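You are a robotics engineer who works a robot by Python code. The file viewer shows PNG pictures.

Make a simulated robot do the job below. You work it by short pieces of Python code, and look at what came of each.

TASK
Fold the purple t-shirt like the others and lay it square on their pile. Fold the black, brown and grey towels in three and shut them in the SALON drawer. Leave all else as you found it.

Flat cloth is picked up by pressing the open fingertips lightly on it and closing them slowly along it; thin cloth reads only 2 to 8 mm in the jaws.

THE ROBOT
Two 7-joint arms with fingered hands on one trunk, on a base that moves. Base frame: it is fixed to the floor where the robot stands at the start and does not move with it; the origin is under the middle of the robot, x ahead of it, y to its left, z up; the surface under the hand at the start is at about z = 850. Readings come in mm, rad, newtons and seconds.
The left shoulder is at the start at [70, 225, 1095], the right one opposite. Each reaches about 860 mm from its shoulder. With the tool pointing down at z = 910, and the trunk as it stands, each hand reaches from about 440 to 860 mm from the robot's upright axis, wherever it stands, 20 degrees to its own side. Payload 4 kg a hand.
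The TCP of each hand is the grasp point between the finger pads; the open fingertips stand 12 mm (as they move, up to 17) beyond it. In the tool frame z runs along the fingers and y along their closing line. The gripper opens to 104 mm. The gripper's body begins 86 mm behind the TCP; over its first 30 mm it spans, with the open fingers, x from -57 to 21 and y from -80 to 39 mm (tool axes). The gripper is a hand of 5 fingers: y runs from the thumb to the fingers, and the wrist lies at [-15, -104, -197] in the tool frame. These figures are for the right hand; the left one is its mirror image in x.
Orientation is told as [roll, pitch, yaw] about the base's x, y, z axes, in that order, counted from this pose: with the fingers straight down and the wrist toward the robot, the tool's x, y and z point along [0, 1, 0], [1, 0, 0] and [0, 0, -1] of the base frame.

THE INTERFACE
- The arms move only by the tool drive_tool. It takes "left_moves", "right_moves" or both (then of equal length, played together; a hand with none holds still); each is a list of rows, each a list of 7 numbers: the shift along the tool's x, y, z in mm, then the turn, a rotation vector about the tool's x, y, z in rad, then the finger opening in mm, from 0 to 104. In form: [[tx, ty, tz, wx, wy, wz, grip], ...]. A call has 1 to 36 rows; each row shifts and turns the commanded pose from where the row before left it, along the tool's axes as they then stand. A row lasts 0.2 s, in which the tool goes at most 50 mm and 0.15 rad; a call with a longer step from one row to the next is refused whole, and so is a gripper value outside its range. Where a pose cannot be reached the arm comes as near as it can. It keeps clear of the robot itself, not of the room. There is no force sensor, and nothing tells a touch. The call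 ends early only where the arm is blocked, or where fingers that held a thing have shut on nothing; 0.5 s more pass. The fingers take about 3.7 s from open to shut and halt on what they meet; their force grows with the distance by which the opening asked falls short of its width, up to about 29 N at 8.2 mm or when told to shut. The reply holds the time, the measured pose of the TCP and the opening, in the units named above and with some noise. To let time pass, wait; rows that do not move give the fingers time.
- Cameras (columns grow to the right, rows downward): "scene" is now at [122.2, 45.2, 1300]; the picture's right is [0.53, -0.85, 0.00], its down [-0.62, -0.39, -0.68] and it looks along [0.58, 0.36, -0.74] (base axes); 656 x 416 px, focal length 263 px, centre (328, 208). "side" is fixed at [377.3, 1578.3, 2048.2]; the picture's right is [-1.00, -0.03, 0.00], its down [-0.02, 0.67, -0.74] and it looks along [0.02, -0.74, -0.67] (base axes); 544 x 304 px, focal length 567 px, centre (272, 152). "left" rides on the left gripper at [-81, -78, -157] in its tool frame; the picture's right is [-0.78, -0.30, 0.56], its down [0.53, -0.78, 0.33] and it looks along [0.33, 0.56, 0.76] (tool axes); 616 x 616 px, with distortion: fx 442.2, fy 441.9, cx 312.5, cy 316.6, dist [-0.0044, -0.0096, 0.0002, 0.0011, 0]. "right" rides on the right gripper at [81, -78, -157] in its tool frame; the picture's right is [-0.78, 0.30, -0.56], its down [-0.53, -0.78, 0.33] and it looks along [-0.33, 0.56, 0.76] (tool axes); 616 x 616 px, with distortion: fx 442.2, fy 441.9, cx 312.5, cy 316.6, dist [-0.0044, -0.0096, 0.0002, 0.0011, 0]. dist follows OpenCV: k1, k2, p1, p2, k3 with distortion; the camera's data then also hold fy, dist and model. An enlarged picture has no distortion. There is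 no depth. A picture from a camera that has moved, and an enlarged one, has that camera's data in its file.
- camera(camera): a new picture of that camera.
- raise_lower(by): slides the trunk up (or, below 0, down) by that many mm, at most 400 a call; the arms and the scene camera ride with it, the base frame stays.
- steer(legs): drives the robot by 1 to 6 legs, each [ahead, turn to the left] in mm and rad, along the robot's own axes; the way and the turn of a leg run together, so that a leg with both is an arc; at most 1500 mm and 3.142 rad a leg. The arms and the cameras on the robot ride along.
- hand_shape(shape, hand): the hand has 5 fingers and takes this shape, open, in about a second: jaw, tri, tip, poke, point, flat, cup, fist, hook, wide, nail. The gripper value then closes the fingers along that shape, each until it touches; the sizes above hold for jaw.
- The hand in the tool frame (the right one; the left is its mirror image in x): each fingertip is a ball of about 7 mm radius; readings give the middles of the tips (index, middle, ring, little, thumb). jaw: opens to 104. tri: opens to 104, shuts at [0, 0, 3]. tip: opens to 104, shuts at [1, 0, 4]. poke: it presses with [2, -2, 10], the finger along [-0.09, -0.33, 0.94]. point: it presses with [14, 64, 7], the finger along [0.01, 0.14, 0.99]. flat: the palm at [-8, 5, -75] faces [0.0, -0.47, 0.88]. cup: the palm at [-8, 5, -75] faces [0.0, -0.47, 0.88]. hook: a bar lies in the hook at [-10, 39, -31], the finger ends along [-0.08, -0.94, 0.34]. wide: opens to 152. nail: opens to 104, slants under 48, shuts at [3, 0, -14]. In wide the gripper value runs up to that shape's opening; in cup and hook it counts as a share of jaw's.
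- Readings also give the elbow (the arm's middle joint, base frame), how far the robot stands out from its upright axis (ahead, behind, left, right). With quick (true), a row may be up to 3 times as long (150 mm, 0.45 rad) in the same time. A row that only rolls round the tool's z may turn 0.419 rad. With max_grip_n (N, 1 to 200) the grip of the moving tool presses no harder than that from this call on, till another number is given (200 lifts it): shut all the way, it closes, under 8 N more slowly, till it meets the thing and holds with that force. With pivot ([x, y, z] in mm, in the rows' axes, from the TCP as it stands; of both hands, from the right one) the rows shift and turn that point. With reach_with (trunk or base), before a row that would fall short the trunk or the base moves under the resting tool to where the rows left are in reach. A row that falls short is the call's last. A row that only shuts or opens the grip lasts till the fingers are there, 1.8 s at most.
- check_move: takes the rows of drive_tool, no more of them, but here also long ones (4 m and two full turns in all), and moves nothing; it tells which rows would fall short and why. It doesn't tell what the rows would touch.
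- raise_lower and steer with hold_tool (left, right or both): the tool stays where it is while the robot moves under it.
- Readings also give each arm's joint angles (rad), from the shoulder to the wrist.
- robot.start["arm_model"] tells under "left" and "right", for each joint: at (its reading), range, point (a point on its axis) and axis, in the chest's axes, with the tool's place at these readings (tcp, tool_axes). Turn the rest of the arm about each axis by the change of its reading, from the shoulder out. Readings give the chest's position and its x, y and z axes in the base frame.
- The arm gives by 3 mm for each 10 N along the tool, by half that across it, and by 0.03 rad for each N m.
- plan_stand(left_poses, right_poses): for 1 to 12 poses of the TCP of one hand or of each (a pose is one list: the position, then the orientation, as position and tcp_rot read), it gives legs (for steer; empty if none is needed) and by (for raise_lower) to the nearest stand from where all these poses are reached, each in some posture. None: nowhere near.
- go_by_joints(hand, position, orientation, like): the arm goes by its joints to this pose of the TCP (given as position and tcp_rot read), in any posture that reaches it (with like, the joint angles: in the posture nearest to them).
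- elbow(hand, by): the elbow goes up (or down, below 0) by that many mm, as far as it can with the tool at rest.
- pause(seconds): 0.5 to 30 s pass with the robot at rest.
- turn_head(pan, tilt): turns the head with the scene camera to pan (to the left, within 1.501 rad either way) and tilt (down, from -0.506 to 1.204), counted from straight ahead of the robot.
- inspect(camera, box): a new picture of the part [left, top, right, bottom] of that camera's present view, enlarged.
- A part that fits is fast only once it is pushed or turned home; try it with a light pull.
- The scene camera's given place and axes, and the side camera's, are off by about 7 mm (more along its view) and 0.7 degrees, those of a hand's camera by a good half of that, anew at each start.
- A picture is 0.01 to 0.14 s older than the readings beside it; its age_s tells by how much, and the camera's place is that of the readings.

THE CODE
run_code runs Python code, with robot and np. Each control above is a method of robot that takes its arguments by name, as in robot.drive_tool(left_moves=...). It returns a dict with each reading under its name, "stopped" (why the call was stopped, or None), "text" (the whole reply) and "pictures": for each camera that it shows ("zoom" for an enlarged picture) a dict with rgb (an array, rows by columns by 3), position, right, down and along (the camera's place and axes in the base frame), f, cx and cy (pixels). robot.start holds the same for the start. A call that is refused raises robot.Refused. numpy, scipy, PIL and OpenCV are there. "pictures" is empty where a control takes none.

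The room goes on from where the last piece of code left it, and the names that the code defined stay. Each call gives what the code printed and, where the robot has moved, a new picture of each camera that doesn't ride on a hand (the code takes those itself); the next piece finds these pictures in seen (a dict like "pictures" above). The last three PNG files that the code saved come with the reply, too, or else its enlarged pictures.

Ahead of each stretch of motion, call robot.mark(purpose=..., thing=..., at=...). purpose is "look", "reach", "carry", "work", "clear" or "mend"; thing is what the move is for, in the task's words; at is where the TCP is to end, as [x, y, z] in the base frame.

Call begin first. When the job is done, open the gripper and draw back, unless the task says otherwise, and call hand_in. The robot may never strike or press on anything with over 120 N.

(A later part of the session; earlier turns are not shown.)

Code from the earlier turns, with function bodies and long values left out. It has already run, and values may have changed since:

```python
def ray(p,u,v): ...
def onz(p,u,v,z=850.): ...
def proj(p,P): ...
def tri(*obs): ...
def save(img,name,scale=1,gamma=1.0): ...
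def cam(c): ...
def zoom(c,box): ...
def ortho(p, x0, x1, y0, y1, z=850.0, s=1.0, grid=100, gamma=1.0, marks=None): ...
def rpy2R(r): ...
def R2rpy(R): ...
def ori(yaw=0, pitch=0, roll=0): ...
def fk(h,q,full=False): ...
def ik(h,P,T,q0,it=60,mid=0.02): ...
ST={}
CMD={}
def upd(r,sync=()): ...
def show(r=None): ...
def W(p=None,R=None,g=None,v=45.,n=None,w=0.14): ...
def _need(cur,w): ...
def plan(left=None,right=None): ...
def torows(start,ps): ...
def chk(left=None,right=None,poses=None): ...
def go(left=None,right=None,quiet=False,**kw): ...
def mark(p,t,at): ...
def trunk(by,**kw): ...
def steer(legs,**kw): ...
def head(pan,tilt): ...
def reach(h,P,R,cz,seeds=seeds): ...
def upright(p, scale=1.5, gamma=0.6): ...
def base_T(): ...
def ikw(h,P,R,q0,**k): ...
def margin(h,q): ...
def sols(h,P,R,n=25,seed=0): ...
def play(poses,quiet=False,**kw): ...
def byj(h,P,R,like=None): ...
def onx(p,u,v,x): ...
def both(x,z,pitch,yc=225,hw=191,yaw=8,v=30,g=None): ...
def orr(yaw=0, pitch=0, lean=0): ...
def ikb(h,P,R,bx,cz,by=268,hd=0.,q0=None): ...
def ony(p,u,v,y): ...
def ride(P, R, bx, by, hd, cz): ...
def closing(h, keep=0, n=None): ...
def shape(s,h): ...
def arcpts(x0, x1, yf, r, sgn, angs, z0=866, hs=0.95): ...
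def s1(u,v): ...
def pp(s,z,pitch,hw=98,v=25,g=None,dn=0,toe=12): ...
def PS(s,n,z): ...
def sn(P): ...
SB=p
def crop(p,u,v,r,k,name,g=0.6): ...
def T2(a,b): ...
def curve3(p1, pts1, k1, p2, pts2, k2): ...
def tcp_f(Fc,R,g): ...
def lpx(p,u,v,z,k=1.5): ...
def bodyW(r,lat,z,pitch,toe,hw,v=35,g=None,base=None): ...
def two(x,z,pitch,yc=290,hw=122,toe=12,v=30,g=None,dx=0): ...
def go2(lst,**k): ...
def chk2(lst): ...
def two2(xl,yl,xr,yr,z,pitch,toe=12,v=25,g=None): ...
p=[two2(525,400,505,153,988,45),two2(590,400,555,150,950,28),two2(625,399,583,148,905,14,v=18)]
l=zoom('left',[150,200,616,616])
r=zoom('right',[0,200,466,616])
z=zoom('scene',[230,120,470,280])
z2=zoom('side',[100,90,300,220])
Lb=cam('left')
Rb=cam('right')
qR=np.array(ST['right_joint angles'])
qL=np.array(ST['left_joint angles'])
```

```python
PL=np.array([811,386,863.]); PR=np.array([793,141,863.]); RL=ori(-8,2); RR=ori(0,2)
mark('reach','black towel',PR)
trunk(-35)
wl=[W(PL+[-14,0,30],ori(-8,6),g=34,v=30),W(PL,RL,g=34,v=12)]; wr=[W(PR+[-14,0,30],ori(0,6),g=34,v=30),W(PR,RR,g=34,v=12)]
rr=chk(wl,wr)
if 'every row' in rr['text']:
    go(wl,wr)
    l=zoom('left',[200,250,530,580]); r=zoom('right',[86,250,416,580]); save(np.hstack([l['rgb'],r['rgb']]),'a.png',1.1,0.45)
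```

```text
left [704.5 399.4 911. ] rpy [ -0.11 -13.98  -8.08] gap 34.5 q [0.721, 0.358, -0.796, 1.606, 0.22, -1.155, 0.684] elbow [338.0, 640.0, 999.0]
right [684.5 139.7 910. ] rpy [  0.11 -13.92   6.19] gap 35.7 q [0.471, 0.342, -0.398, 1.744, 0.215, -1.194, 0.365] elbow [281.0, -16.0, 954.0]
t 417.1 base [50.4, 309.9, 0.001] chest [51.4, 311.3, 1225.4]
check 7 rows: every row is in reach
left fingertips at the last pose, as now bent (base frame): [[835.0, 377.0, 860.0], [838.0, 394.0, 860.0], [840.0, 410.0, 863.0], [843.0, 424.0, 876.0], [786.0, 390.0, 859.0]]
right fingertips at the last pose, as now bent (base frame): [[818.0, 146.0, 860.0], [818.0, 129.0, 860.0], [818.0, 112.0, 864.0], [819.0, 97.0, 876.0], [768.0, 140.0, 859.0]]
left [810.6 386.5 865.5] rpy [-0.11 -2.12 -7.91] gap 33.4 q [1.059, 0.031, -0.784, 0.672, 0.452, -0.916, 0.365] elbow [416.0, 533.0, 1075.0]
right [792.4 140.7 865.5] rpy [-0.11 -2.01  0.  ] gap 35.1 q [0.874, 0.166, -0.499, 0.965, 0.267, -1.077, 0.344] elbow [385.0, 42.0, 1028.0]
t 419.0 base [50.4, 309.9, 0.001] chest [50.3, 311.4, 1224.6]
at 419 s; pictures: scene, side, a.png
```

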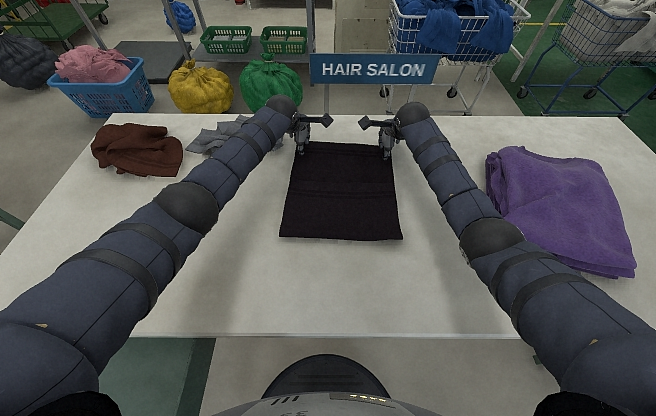

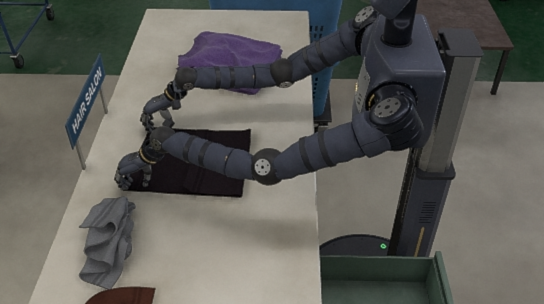

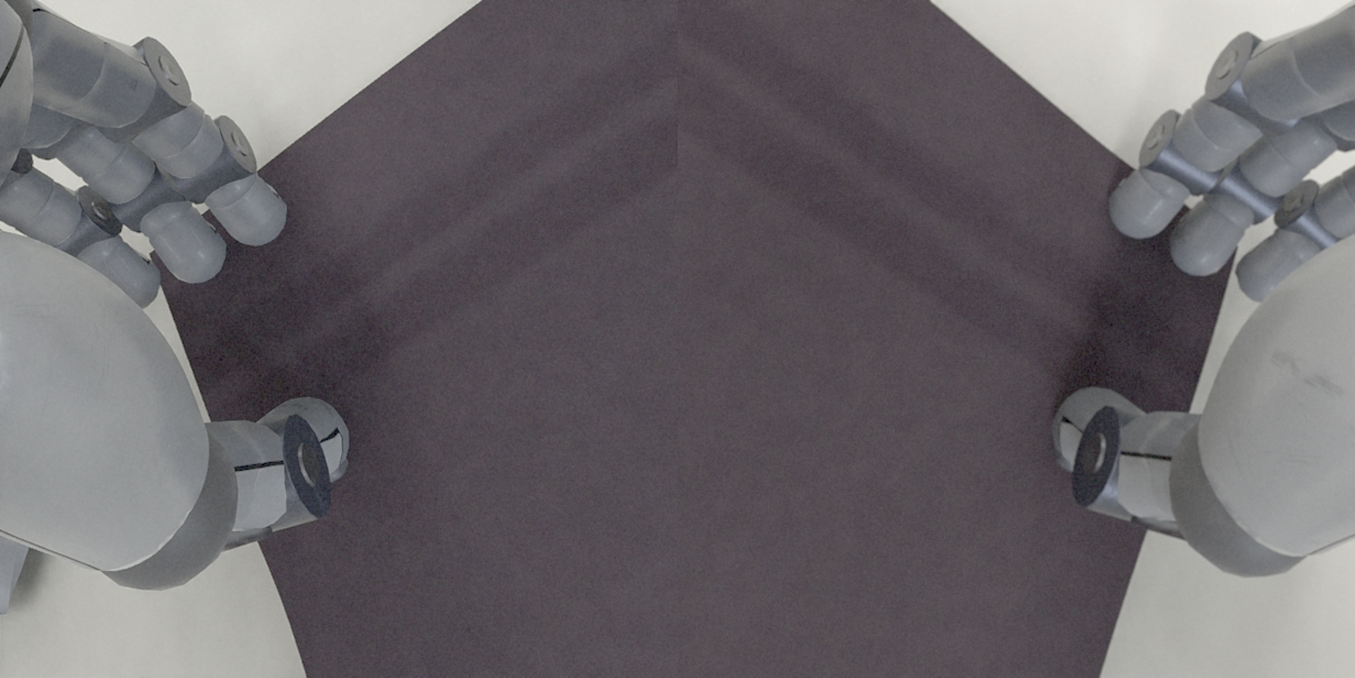

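```python
go(closing('left',-1),closing('right',-1))
gl,gr=ST['left_finger_gap'],ST['right_finger_gap']
if min(gl,gr)>2:
    L0,R0=CMD['left'][0].copy(),CMD['right'][0].copy()
    wl=[];wr=[]
    for a_,pit in ((20,4),(50,8),(80,12),(110,16),(140,20),(158,22)):
        c_,s_=np.cos(np.radians(a_)),np.sin(np.radians(a_)); f_=a_/180
        wl.append(W([683+(L0[0]-683)*c_,L0[1]+12*f_,866+14*f_+100*s_],ori(-8,pit),v=22))
        wr.append(W([672+(R0[0]-672)*c_,R0[1]+12*f_,866+14*f_+96*s_],ori(0,pit),v=22))
    mark('work','black towel',wr[-1]['p'])
    go(wl,wr)
z=zoom('scene',[230,120,470,280]); z2=zoom('side',[100,90,300,220]); save(z2,'b.png',2,0.5)
save(ortho(z,380,920,50,500,z=865,s=1.6,grid=50,gamma=0.5),'c.png')
Lb=cam('left'); Rb=cam('right'); save(np.hstack([Lb['rgb'],Rb['rgb']]),'a.png',1.1,0.45)
```

```text
left [794.2 387.5 865.7] rpy [-0.11 -2.41 -7.91] gap 3.8 q [0.995, 0.087, -0.789, 0.841, 0.421, -0.983, 0.421] elbow [405.0, 552.0, 1057.0]
right [776.1 140.4 865.4] rpy [-0.17 -2.29 -0.11] gap 4.6 q [0.817, 0.194, -0.497, 1.084, 0.253, -1.126, 0.37] elbow [372.0, 33.0, 1014.0]
t 421.5 base [50.4, 309.9, 0.001] chest [50.5, 311.2, 1224.5]
left [579.6 398.4 915. ] rpy [  0.11 -22.    -7.79] gap 3.8 q [0.436, 0.52, -0.859, 2.112, -0.087, -1.264, 0.902] elbow [257.0, 688.0, 965.0]
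right [576.  152.9 913.8] rpy [ -0.11 -22.12  -0.11] gap 3.8 q [0.168, 0.447, -0.504, 2.176, -0.134, -1.243, 0.696] elbow [191.0, -47.0, 931.0]
t 425.2 base [50.5, 309.9, 0.001] chest [51.5, 311.4, 1225.5]
at 425 s; pictures: scene, side, b.png, c.png, a.png
```

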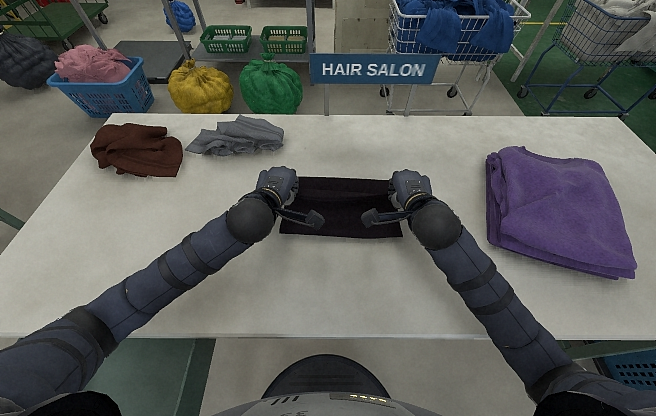

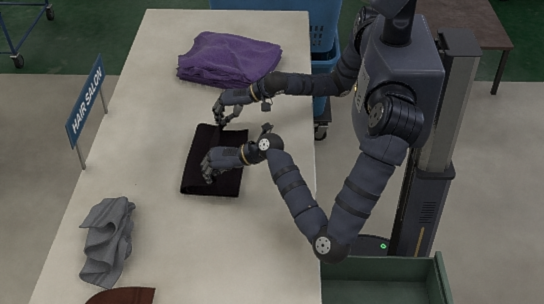

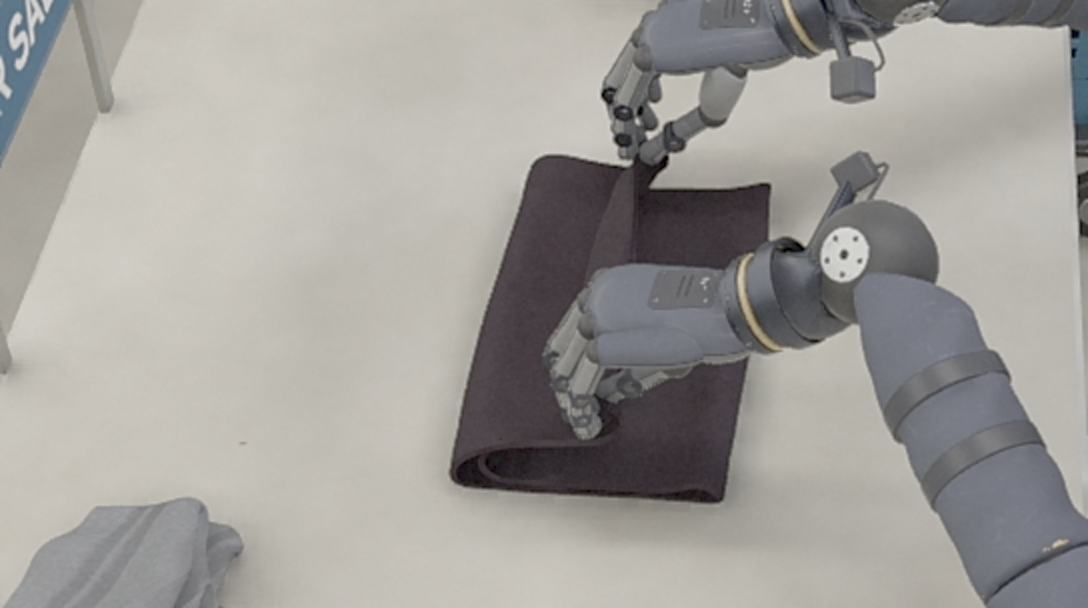

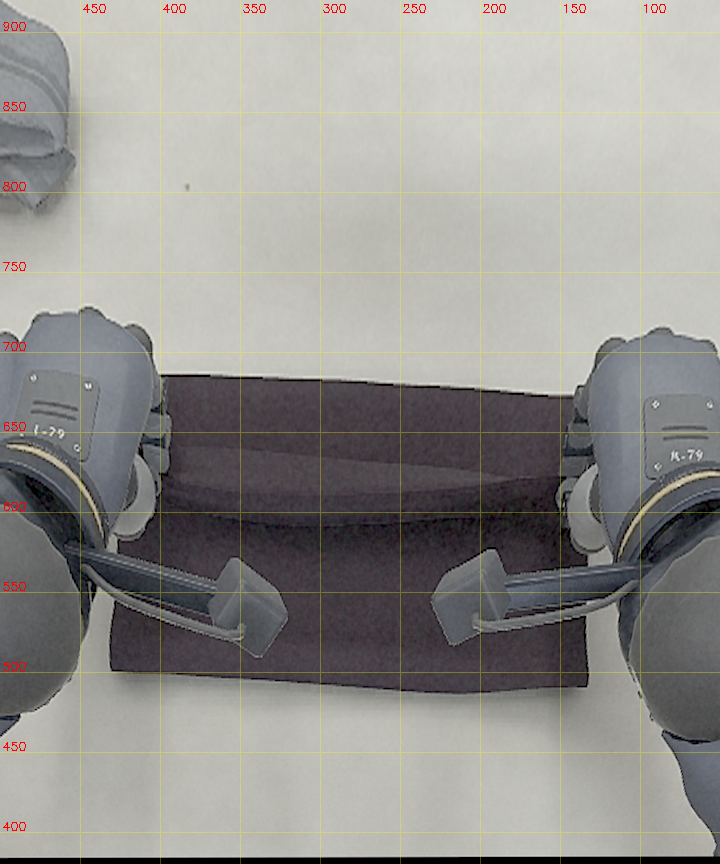

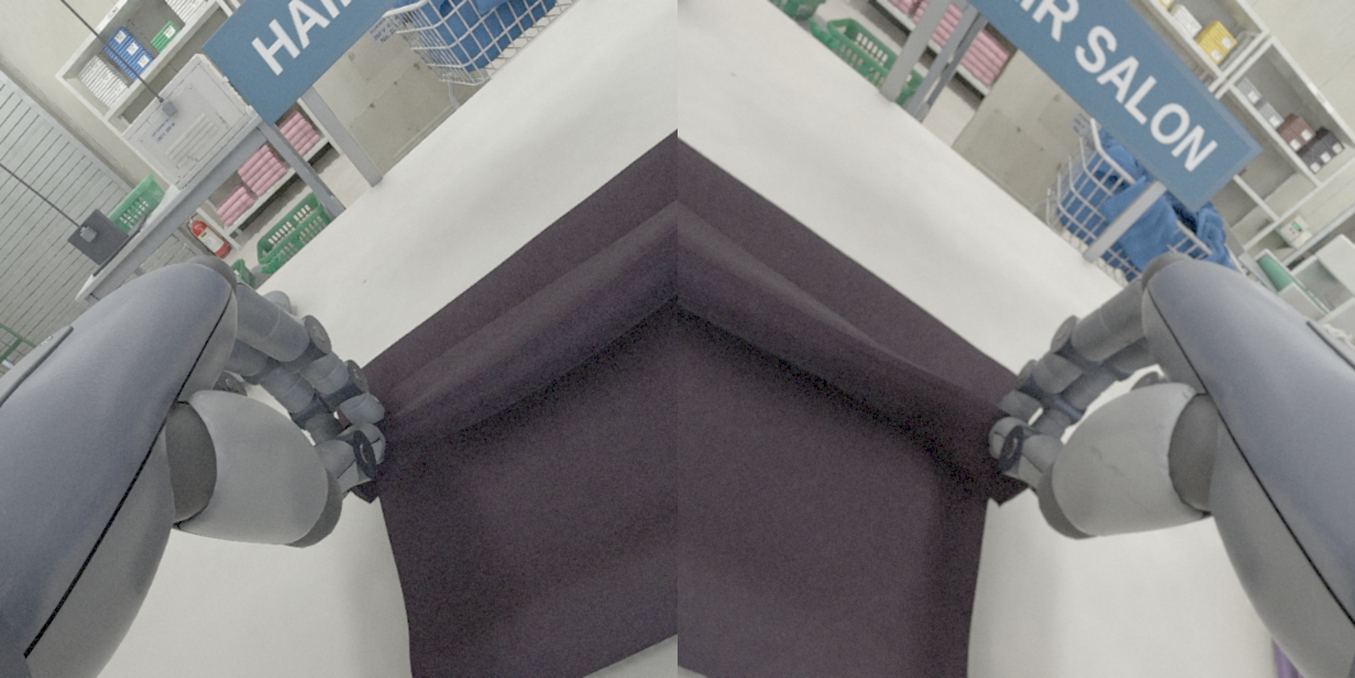

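```python
mark('work','black towel',[568,153,892])
go([W([573,399,892],ori(-8,14),v=12)],[W([568,153,892],ori(0,14),v=12)],quiet=True)
mark('clear','black towel',[530,160,960])
go([W([570,399,895],ori(-8,12),g=26,n=5),W([542,400,903],ori(-8,10),g=34,v=14),W([540,395,965],ori(-12,10),g=50,v=25)],
   [W([565,153,895],ori(0,12),g=26,n=5),W([537,152,903],ori(0,10),g=34,v=14),W([535,157,965],ori(6,10),g=50,v=25)])
z=zoom('scene',[230,120,470,280]); z2=zoom('side',[150,100,290,210]); save(z2,'b.png',2,0.5)
save(ortho(z,380,920,50,500,z=865,s=1.6,grid=50,gamma=0.5),'c.png')
Lb=cam('left'); Rb=cam('right'); save(np.hstack([Lb['rgb'],Rb['rgb']]),'a.png',1.1,0.45)
```

```text
left [540.  394.4 964. ] rpy [  0.11  -9.97 -11.69] gap 49.0 q [0.585, 0.494, -0.798, 2.238, 0.255, -1.6, 0.787] elbow [296.0, 681.0, 985.0]
right [535.1 158.2 964.6] rpy [ -0.17 -10.03   5.9 ] gap 47.7 q [0.333, 0.457, -0.45, 2.318, 0.208, -1.635, 0.565] elbow [238.0, -51.0, 948.0]
t 429.1 base [50.4, 309.9, 0.001] chest [51.7, 311.3, 1225.1]
at 429 s; pictures: scene, side, b.png, c.png, a.png
```

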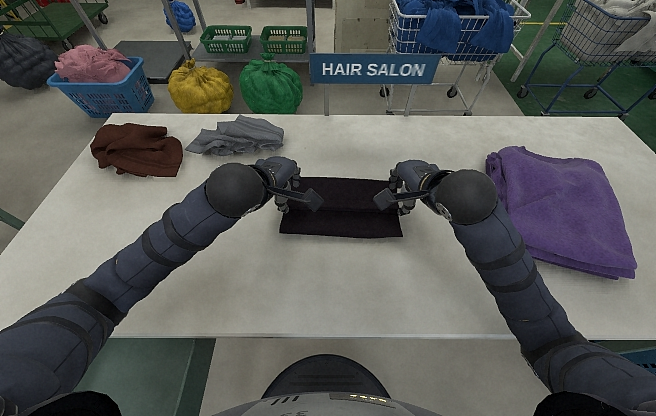

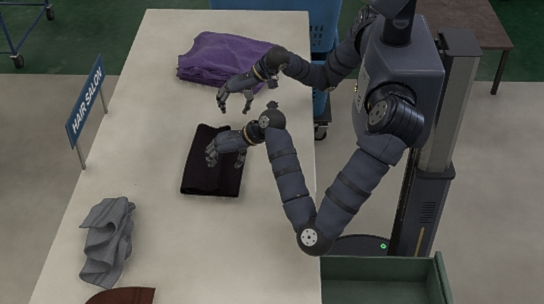

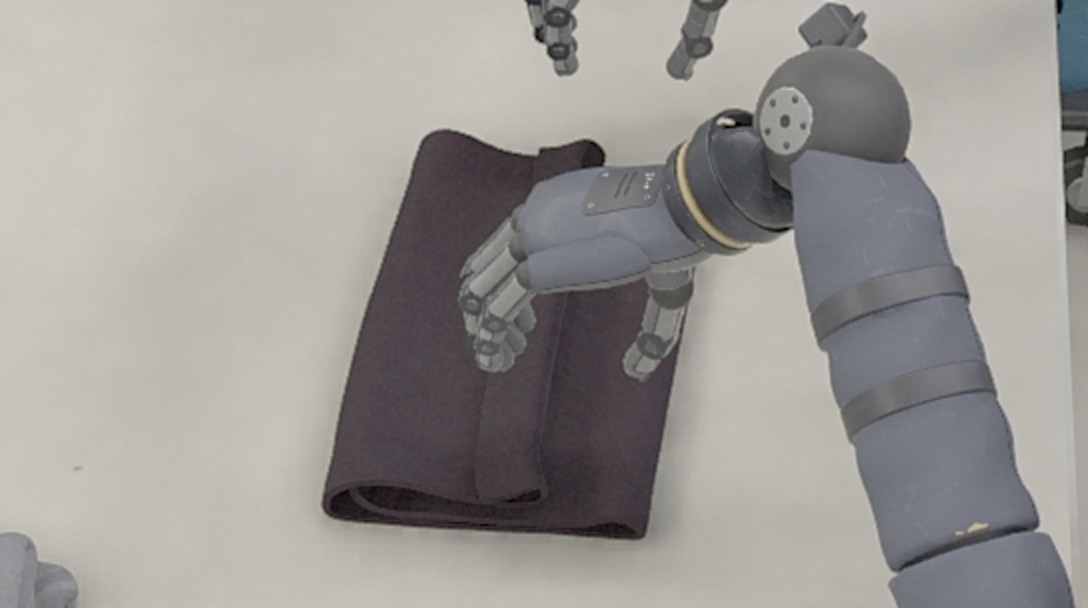

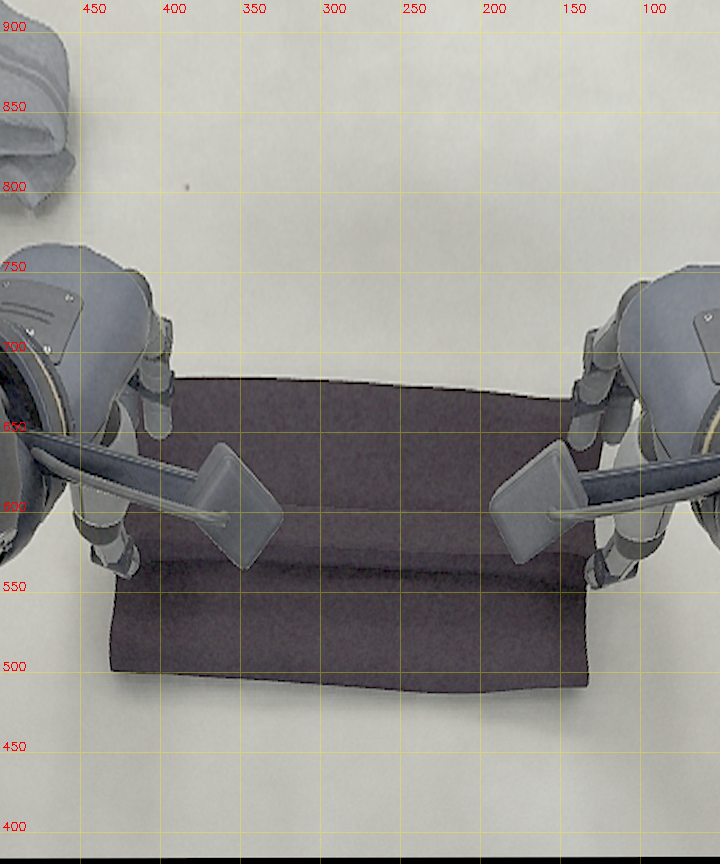

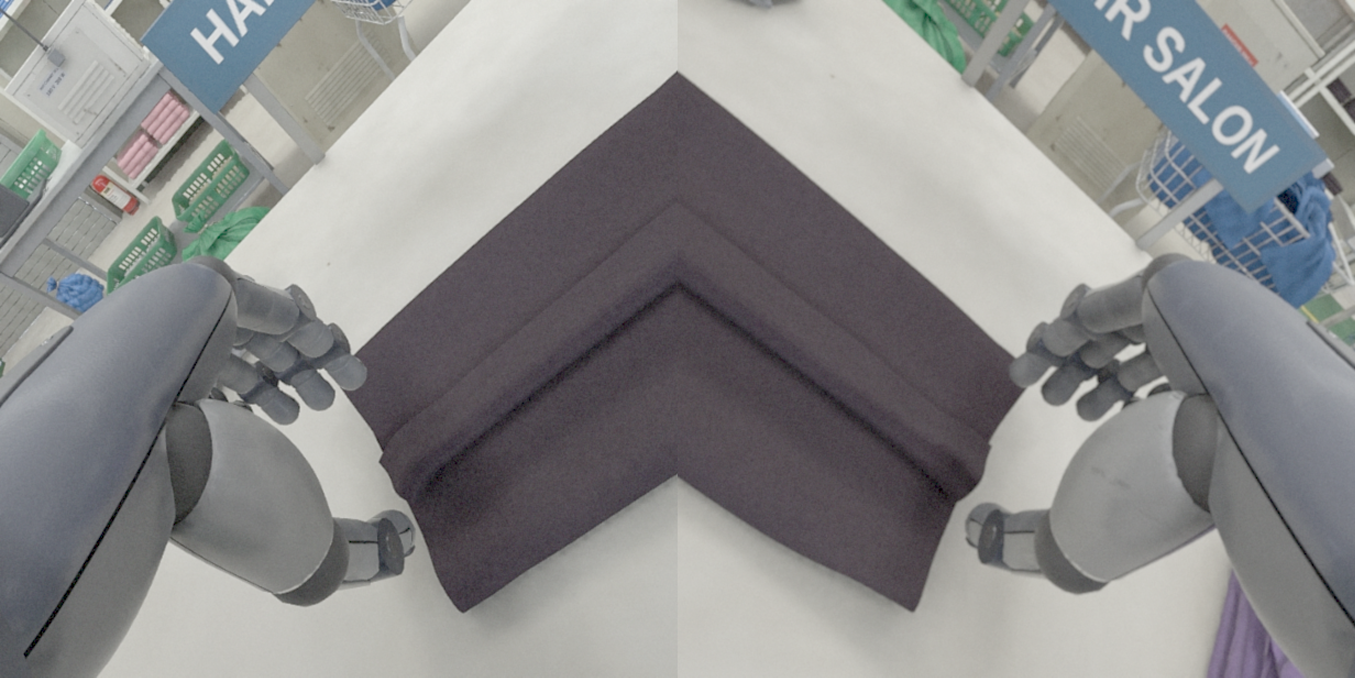

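```python
print(ST['stands out'])
print('far fold L',[np.round(lpx(Lb,u_/1.1*1.5,v_/1.1*1.5,872),1) for u_,v_ in [(365,350),(520,208),(670,78)]])
print('far fold R',[np.round(onz(Rb,u_/1.1-616,v_/1.1,872),1) for u_,v_ in [(1005,348),(850,215),(690,82)]])
print('near corners',lpx(Lb,463/1.1*1.5,611/1.1*1.5,860),onz(Rb,914/1.1-616,610/1.1,860))
print('sides',lpx(Lb,360/1.1*1.5,405/1.1*1.5,868),onz(Rb,1003/1.1-616,418/1.1,868))
print('tubs',[np.round(onz(SB,u_/2,v_/2,0)) for u_,v_ in [(205,555),(10,635),(312,378),(165,422)]])
save(ortho(SB,-1300,400,200,1700,z=0,s=0.55,grid=200,gamma=0.6),'a.png')
```

```text
[550.0, 270.0, 450.0, 440.0]
far fold L [array([675.1, 393.6, 872. ]), array([675. , 252.3, 872. ]), array([670. , 138.2, 872. ])]
far fold R [array([667.6, 144.9, 872. ]), array([673.9, 281. , 872. ]), array([676.4, 397.3, 872. ])]
near corners [502.14 425.26 860.  ] [494.62 126.82 860.  ]
sides [641.93 418.32 868.  ] [618.33 124.3  868.  ]
tubs [array([-871., 1614.,    0.]), array([-1370.,  1608.,     0.]), array([-486., 2219.,    0.]), array([-991., 2247.,    0.])]
at 429 s; pictures: a.png
```

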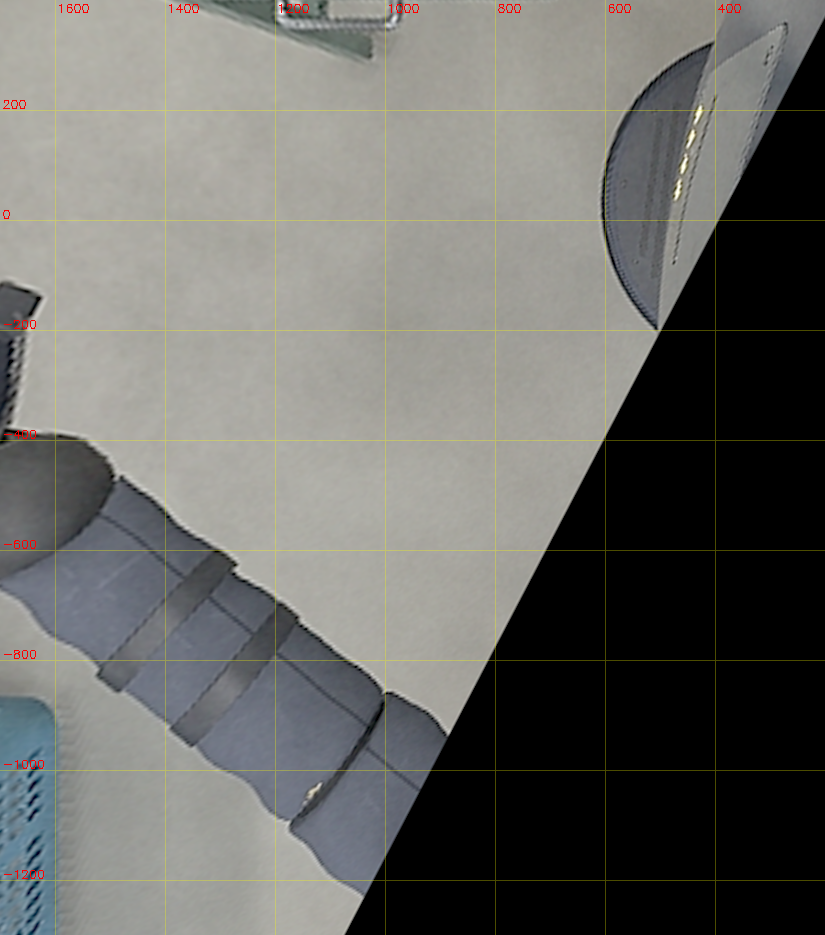

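```python
PL=np.array([659,368,867.]); PR=np.array([652,174,867.]); RL=ori(-12,-7); RR=ori(10,-7)
wl=[W(PL+[-12,4,62],ori(-12,0),g=48,v=35),W(PL+[0,0,25],RL,g=48,v=20),W(PL,RL,g=48,v=12)]; wr=[W(PR+[-12,-4,62],ori(10,0),g=48,v=35),W(PR+[0,0,25],RR,g=48,v=20),W(PR,RR,g=48,v=12)]
rr=chk(wl,wr)
if 'every row' in rr['text']:
    mark('reach','black towel',PR)
    go(wl,wr)
    l=zoom('left',[200,250,530,580]); r=zoom('right',[86,250,416,580]); save(np.hstack([l['rgb'],r['rgb']]),'a.png',1.1,0.45)
    z2=zoom('side',[150,100,290,210]); save(z2,'b.png',2,0.5)
```

```text
check 9 rows: every row is in reach
left fingertips at the last pose, as now bent (base frame): [[689.0, 355.0, 858.0], [692.0, 372.0, 858.0], [697.0, 388.0, 862.0], [702.0, 401.0, 874.0], [627.0, 374.0, 867.0]]
right fingertips at the last pose, as now bent (base frame): [[682.0, 186.0, 859.0], [685.0, 169.0, 859.0], [689.0, 152.0, 863.0], [695.0, 139.0, 874.0], [621.0, 168.0, 867.0]]
left [659.4 367.9 866.7] rpy [  0.29   6.82 -12.09] gap 48.1 q [0.789, 0.244, -0.833, 1.447, 0.442, -1.393, 0.557] elbow [360.0, 603.0, 1007.0]
right [652.7 174.7 867.1] rpy [-0.11  6.88  9.91] gap 48.1 q [0.613, 0.288, -0.524, 1.564, 0.37, -1.463, 0.344] elbow [320.0, 3.0, 974.0]
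t 431.4 base [50.5, 309.9, 0.001] chest [51.1, 311.5, 1225.7]
at 431 s; pictures: scene, side, a.png, b.png
```

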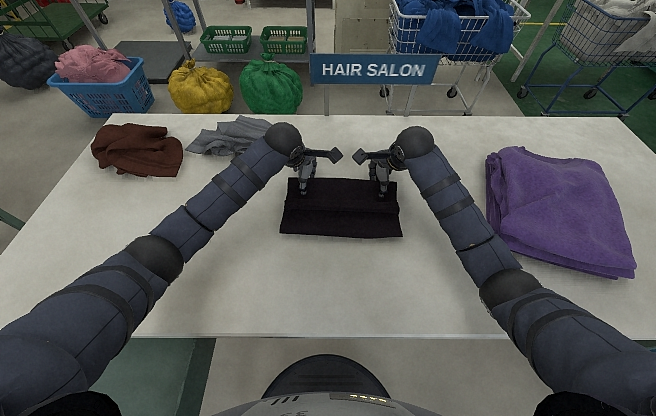

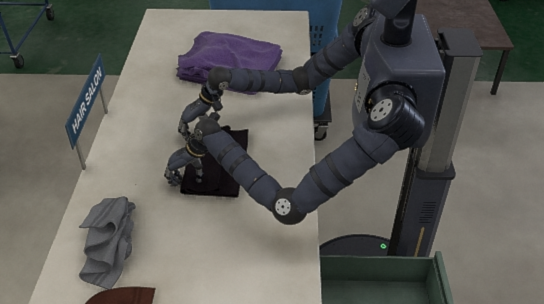

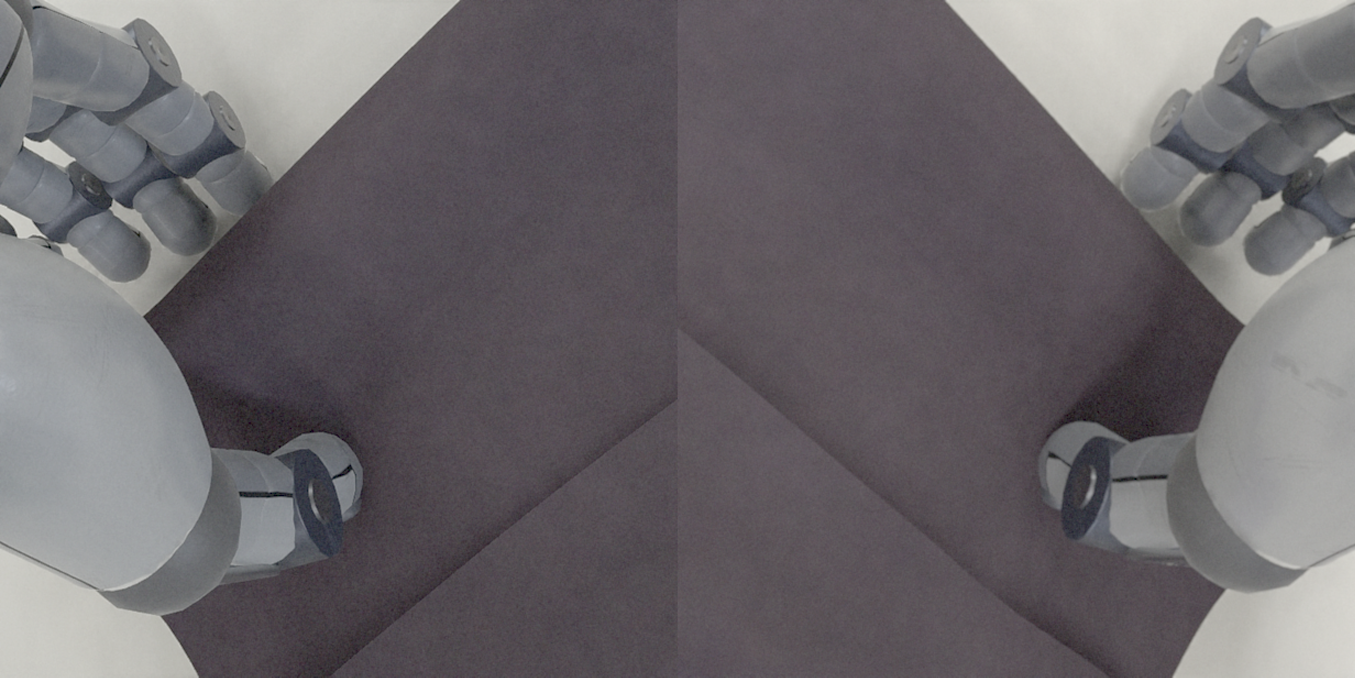

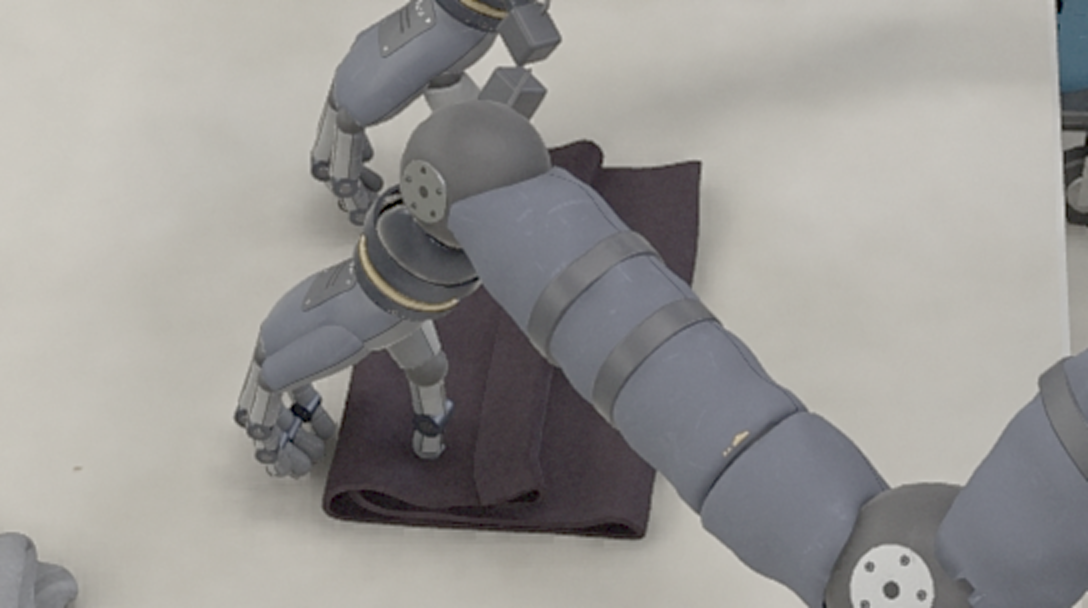

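```python
RL=ori(-12,-4); RR=ori(10,-4)
go([W(PL+[-3,0,-2],ori(-12,-6),g=42,n=1),W(PL+[-18,3,-2.5],RL,g=0,n=8),W(n=4)],[W(PR+[-3,0,-2],ori(10,-6),g=42,n=1),W(PR+[-18,-3,-2.5],RR,g=0,n=8),W(n=4)])
l=zoom('left',[200,250,530,580]); r=zoom('right',[86,250,416,580]); save(np.hstack([l['rgb'],r['rgb']]),'a.png',1.1,0.45)
z2=zoom('side',[150,100,290,210]); save(z2,'b.png',2,0.5)
```

```text
left [640.6 369.2 866.5] rpy [ -0.23   3.61 -11.97] gap 9.8 q [0.724, 0.29, -0.834, 1.574, 0.393, -1.382, 0.607] elbow [343.0, 617.0, 995.0]
right [633.8 174.8 868.5] rpy [0.17 4.13 9.8 ] gap 0.0 q [0.539, 0.319, -0.517, 1.681, 0.346, -1.45, 0.379] elbow [300.0, -7.0, 963.0]
t 434.5 base [50.4, 309.9, 0.001] chest [50.3, 311.6, 1225.7]
at 435 s; pictures: scene, side, a.png, b.png
```

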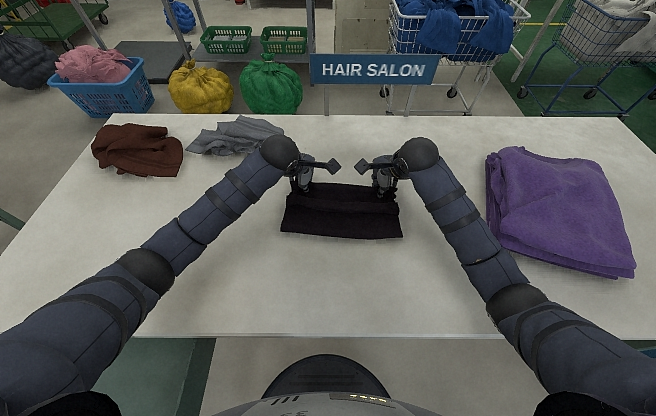

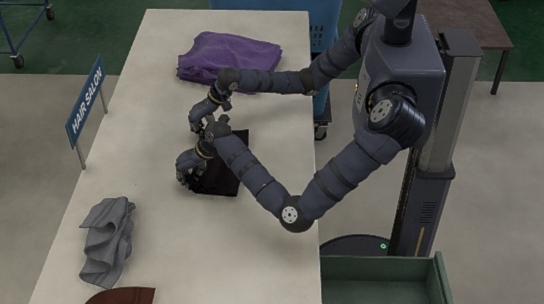

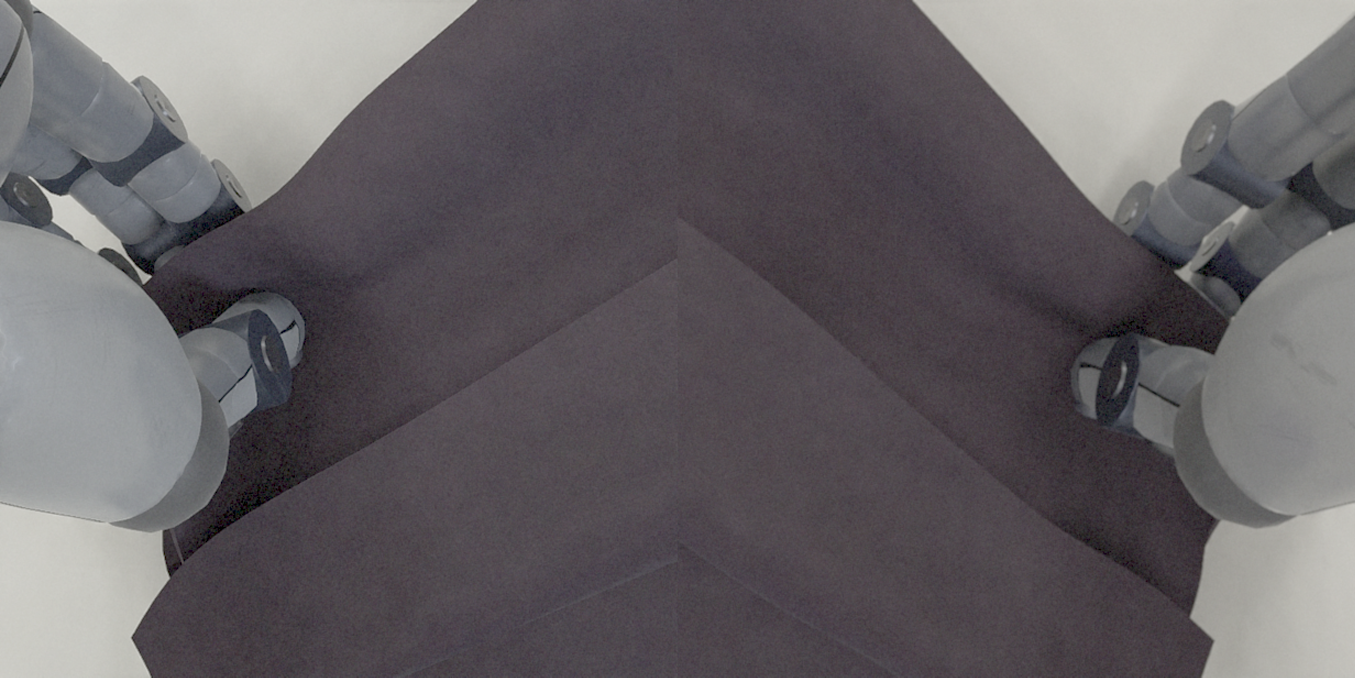

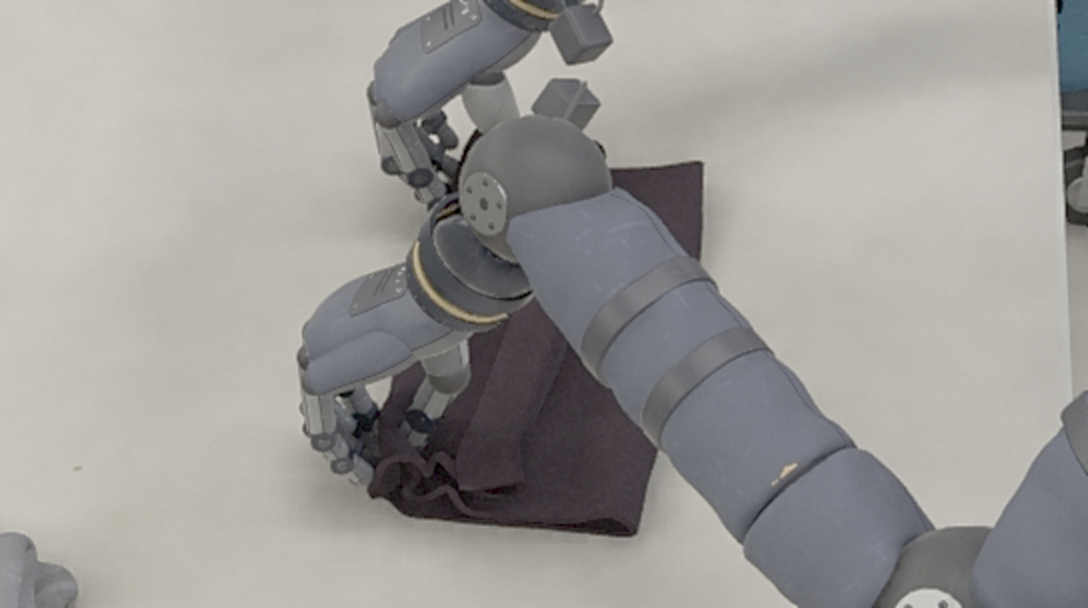

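```python
print(ST['right_fingertips'],ST['left_fingertips'])
mark('carry','black towel',[610,171,930])
go([W([635,371,885],RL,v=10),W([615,371,930],ori(-12,0),v=18)],[W([628,171,885],RR,v=10),W([608,171,930],ori(10,0),v=18)])
l=zoom('left',[160,200,576,616]); r=zoom('right',[40,200,456,616]); save(np.hstack([l['rgb'],r['rgb']]),'a.png',1.1,0.45)
z2=zoom('side',[150,90,290,210]); save(z2,'b.png',2,0.5)
z=zoom('scene',[260,130,430,250]); save(z,'c.png',1.5,0.45)
```

```text
[[6.0, 7.0, 5.3], [-14.1, 4.0, 4.3], [-27.6, 0.2, -0.5], [-42.7, 2.2, -11.8], [0.0, -14.5, 3.4]] [[-1.3, 14.4, 3.7], [11.3, 11.7, 4.2], [26.5, 7.5, 1.4], [41.9, 7.9, -12.3], [-0.9, -4.5, -1.2]]
left [614.7 370.6 929.1] rpy [  0.23  -0.11 -11.92] gap 4.5 q [0.742, 0.342, -0.817, 1.812, 0.393, -1.534, 0.675] elbow [344.0, 634.0, 1002.0]
right [607.9 173.2 929.3] rpy [-0.29 -0.23  9.91] gap 0.0 q [0.531, 0.358, -0.485, 1.918, 0.344, -1.588, 0.424] elbow [296.0, -20.0, 965.0]
t 436.4 base [50.4, 309.9, 0.001] chest [51.6, 311.5, 1225.2]
at 437 s; pictures: scene, side, a.png, b.png, c.png
```

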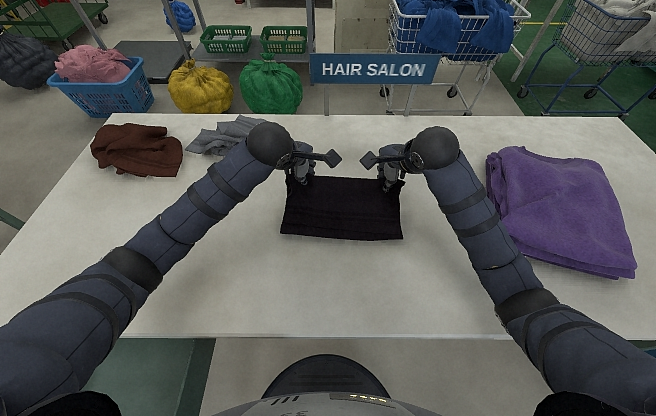

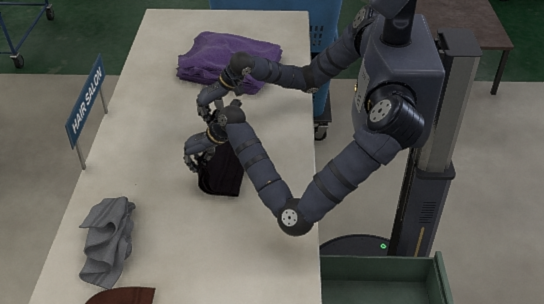

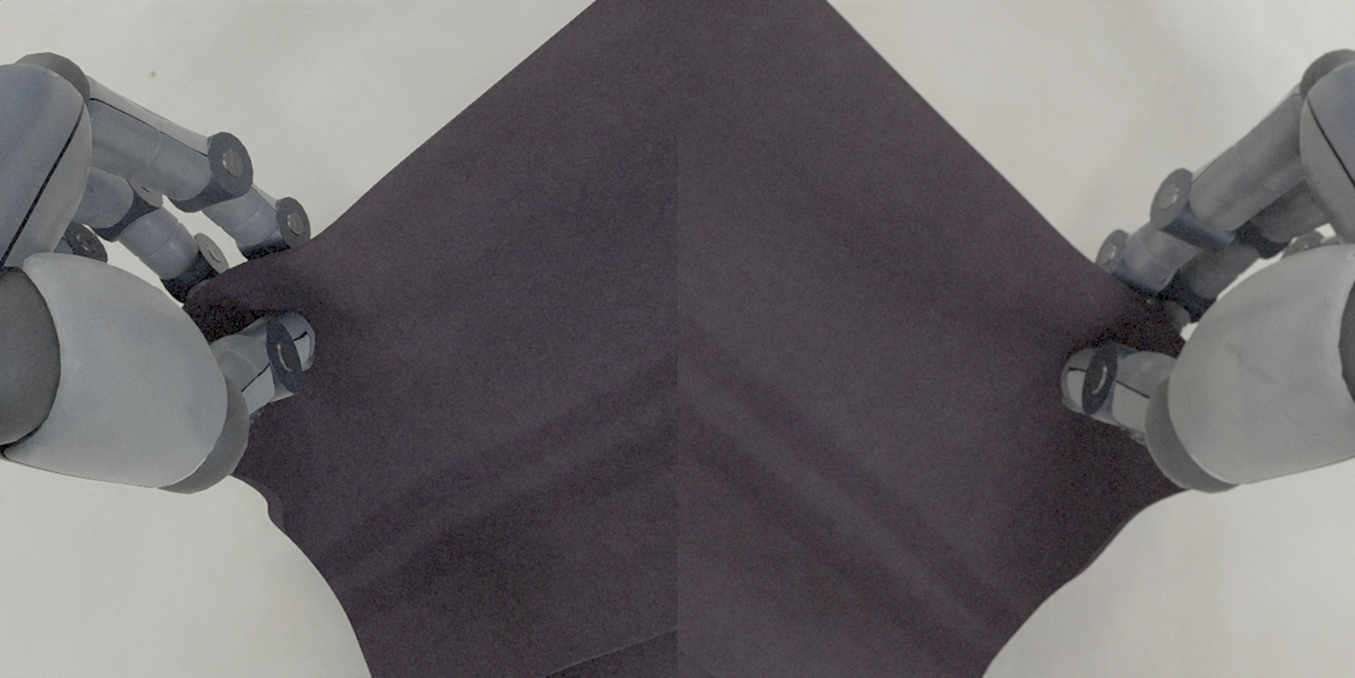

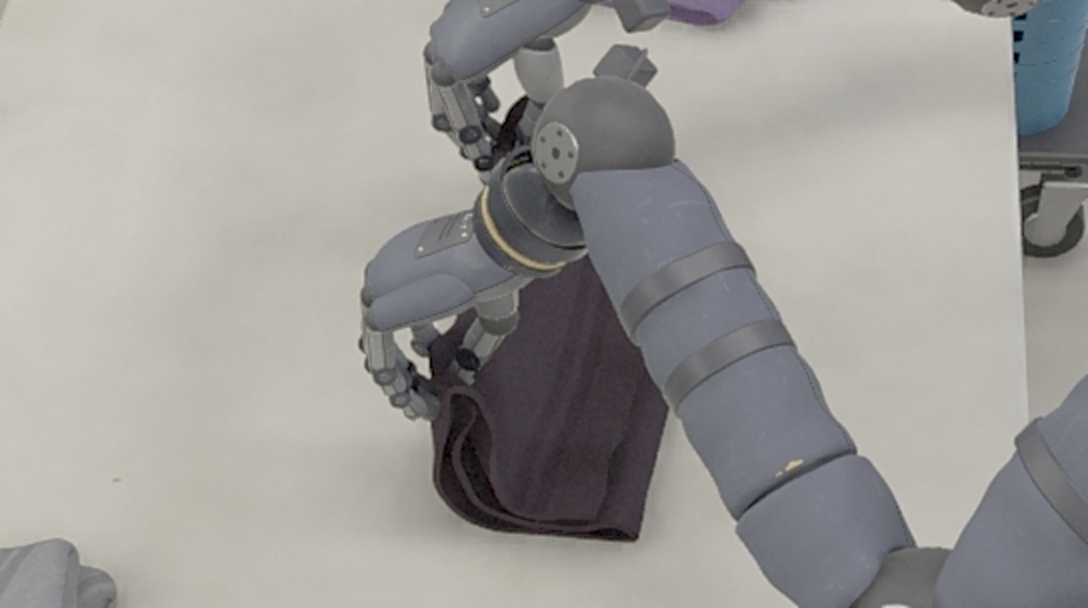

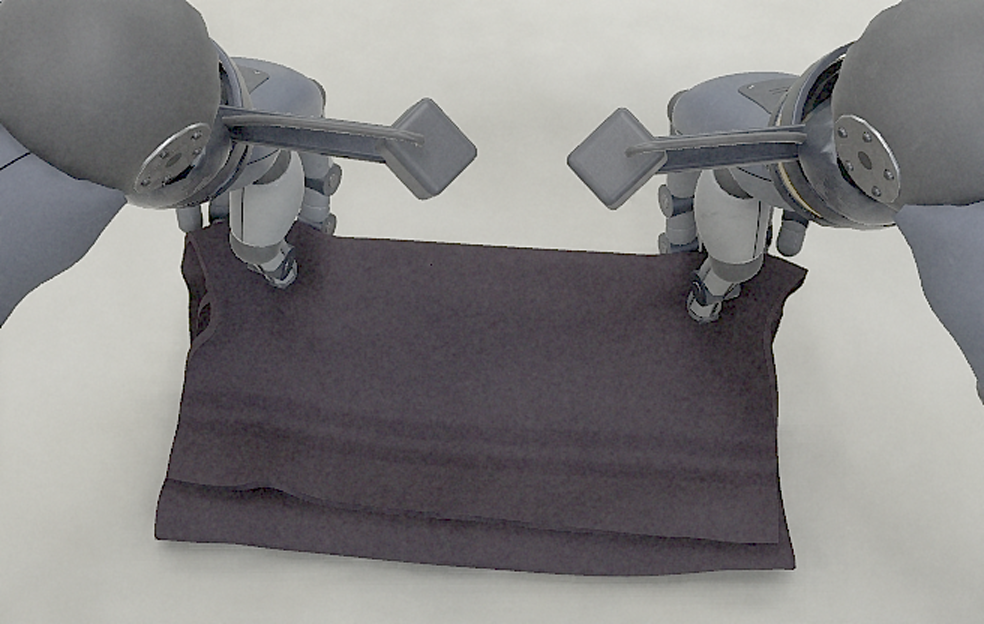

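```python
a=two(585,1000,14,yc=285,hw=97,v=25); b=two(585,1075,28,yc=305,hw=97,v=25)
rr=chk2([a,b])
mark('carry','black towel',[200,680,1075])
go2([a,b])
z2=zoom('side',[130,60,310,210]); save(z2,'b.png',2,0.5)
z=zoom('scene',[240,60,430,250]); save(z,'c.png',1.5,0.45)
print(ST['right_fingertips'],ST['left_fingertips'])
```

```text
check 8 rows: every row is in reach
left fingertips at the last pose, as now bent (base frame): [[594.0, 386.0, 1076.0], [600.0, 409.0, 1076.0], [595.0, 427.0, 1075.0], [593.0, 443.0, 1087.0], [581.0, 399.0, 1073.0]]
right fingertips at the last pose, as now bent (base frame): [[592.0, 218.0, 1073.0], [593.0, 200.0, 1072.0], [590.0, 183.0, 1074.0], [591.0, 167.0, 1086.0], [574.0, 208.0, 1064.0]]
left [ 585.1  401.3 1074.2] rpy [  0.29 -27.62 -11.8 ] gap 4.2 q [0.717, 0.51, -0.721, 2.297, 0.199, -1.522, 0.768] elbow [325.0, 687.0, 1014.0]
right [ 585.5  209.9 1074.6] rpy [  0.11 -28.07  11.92] gap 0.0 q [0.545, 0.358, -0.497, 2.314, 0.148, -1.534, 0.518] elbow [300.0, -20.0, 968.0]
t 439.0 base [50.4, 309.9, 0.001] chest [52.2, 311.3, 1225.6]
[[6.6, 7.7, 5.5], [-10.5, 5.0, 6.1], [-27.3, -1.3, 0.0], [-42.7, 2.2, -11.8], [1.1, -14.1, 3.4]] [[-12.3, 12.2, 4.8], [11.6, 12.0, 5.2], [27.0, 4.1, 0.6], [43.4, 4.6, -11.5], [-3.0, -2.8, 0.3]]
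at 439 s; pictures: scene, side, b.png, c.png
```

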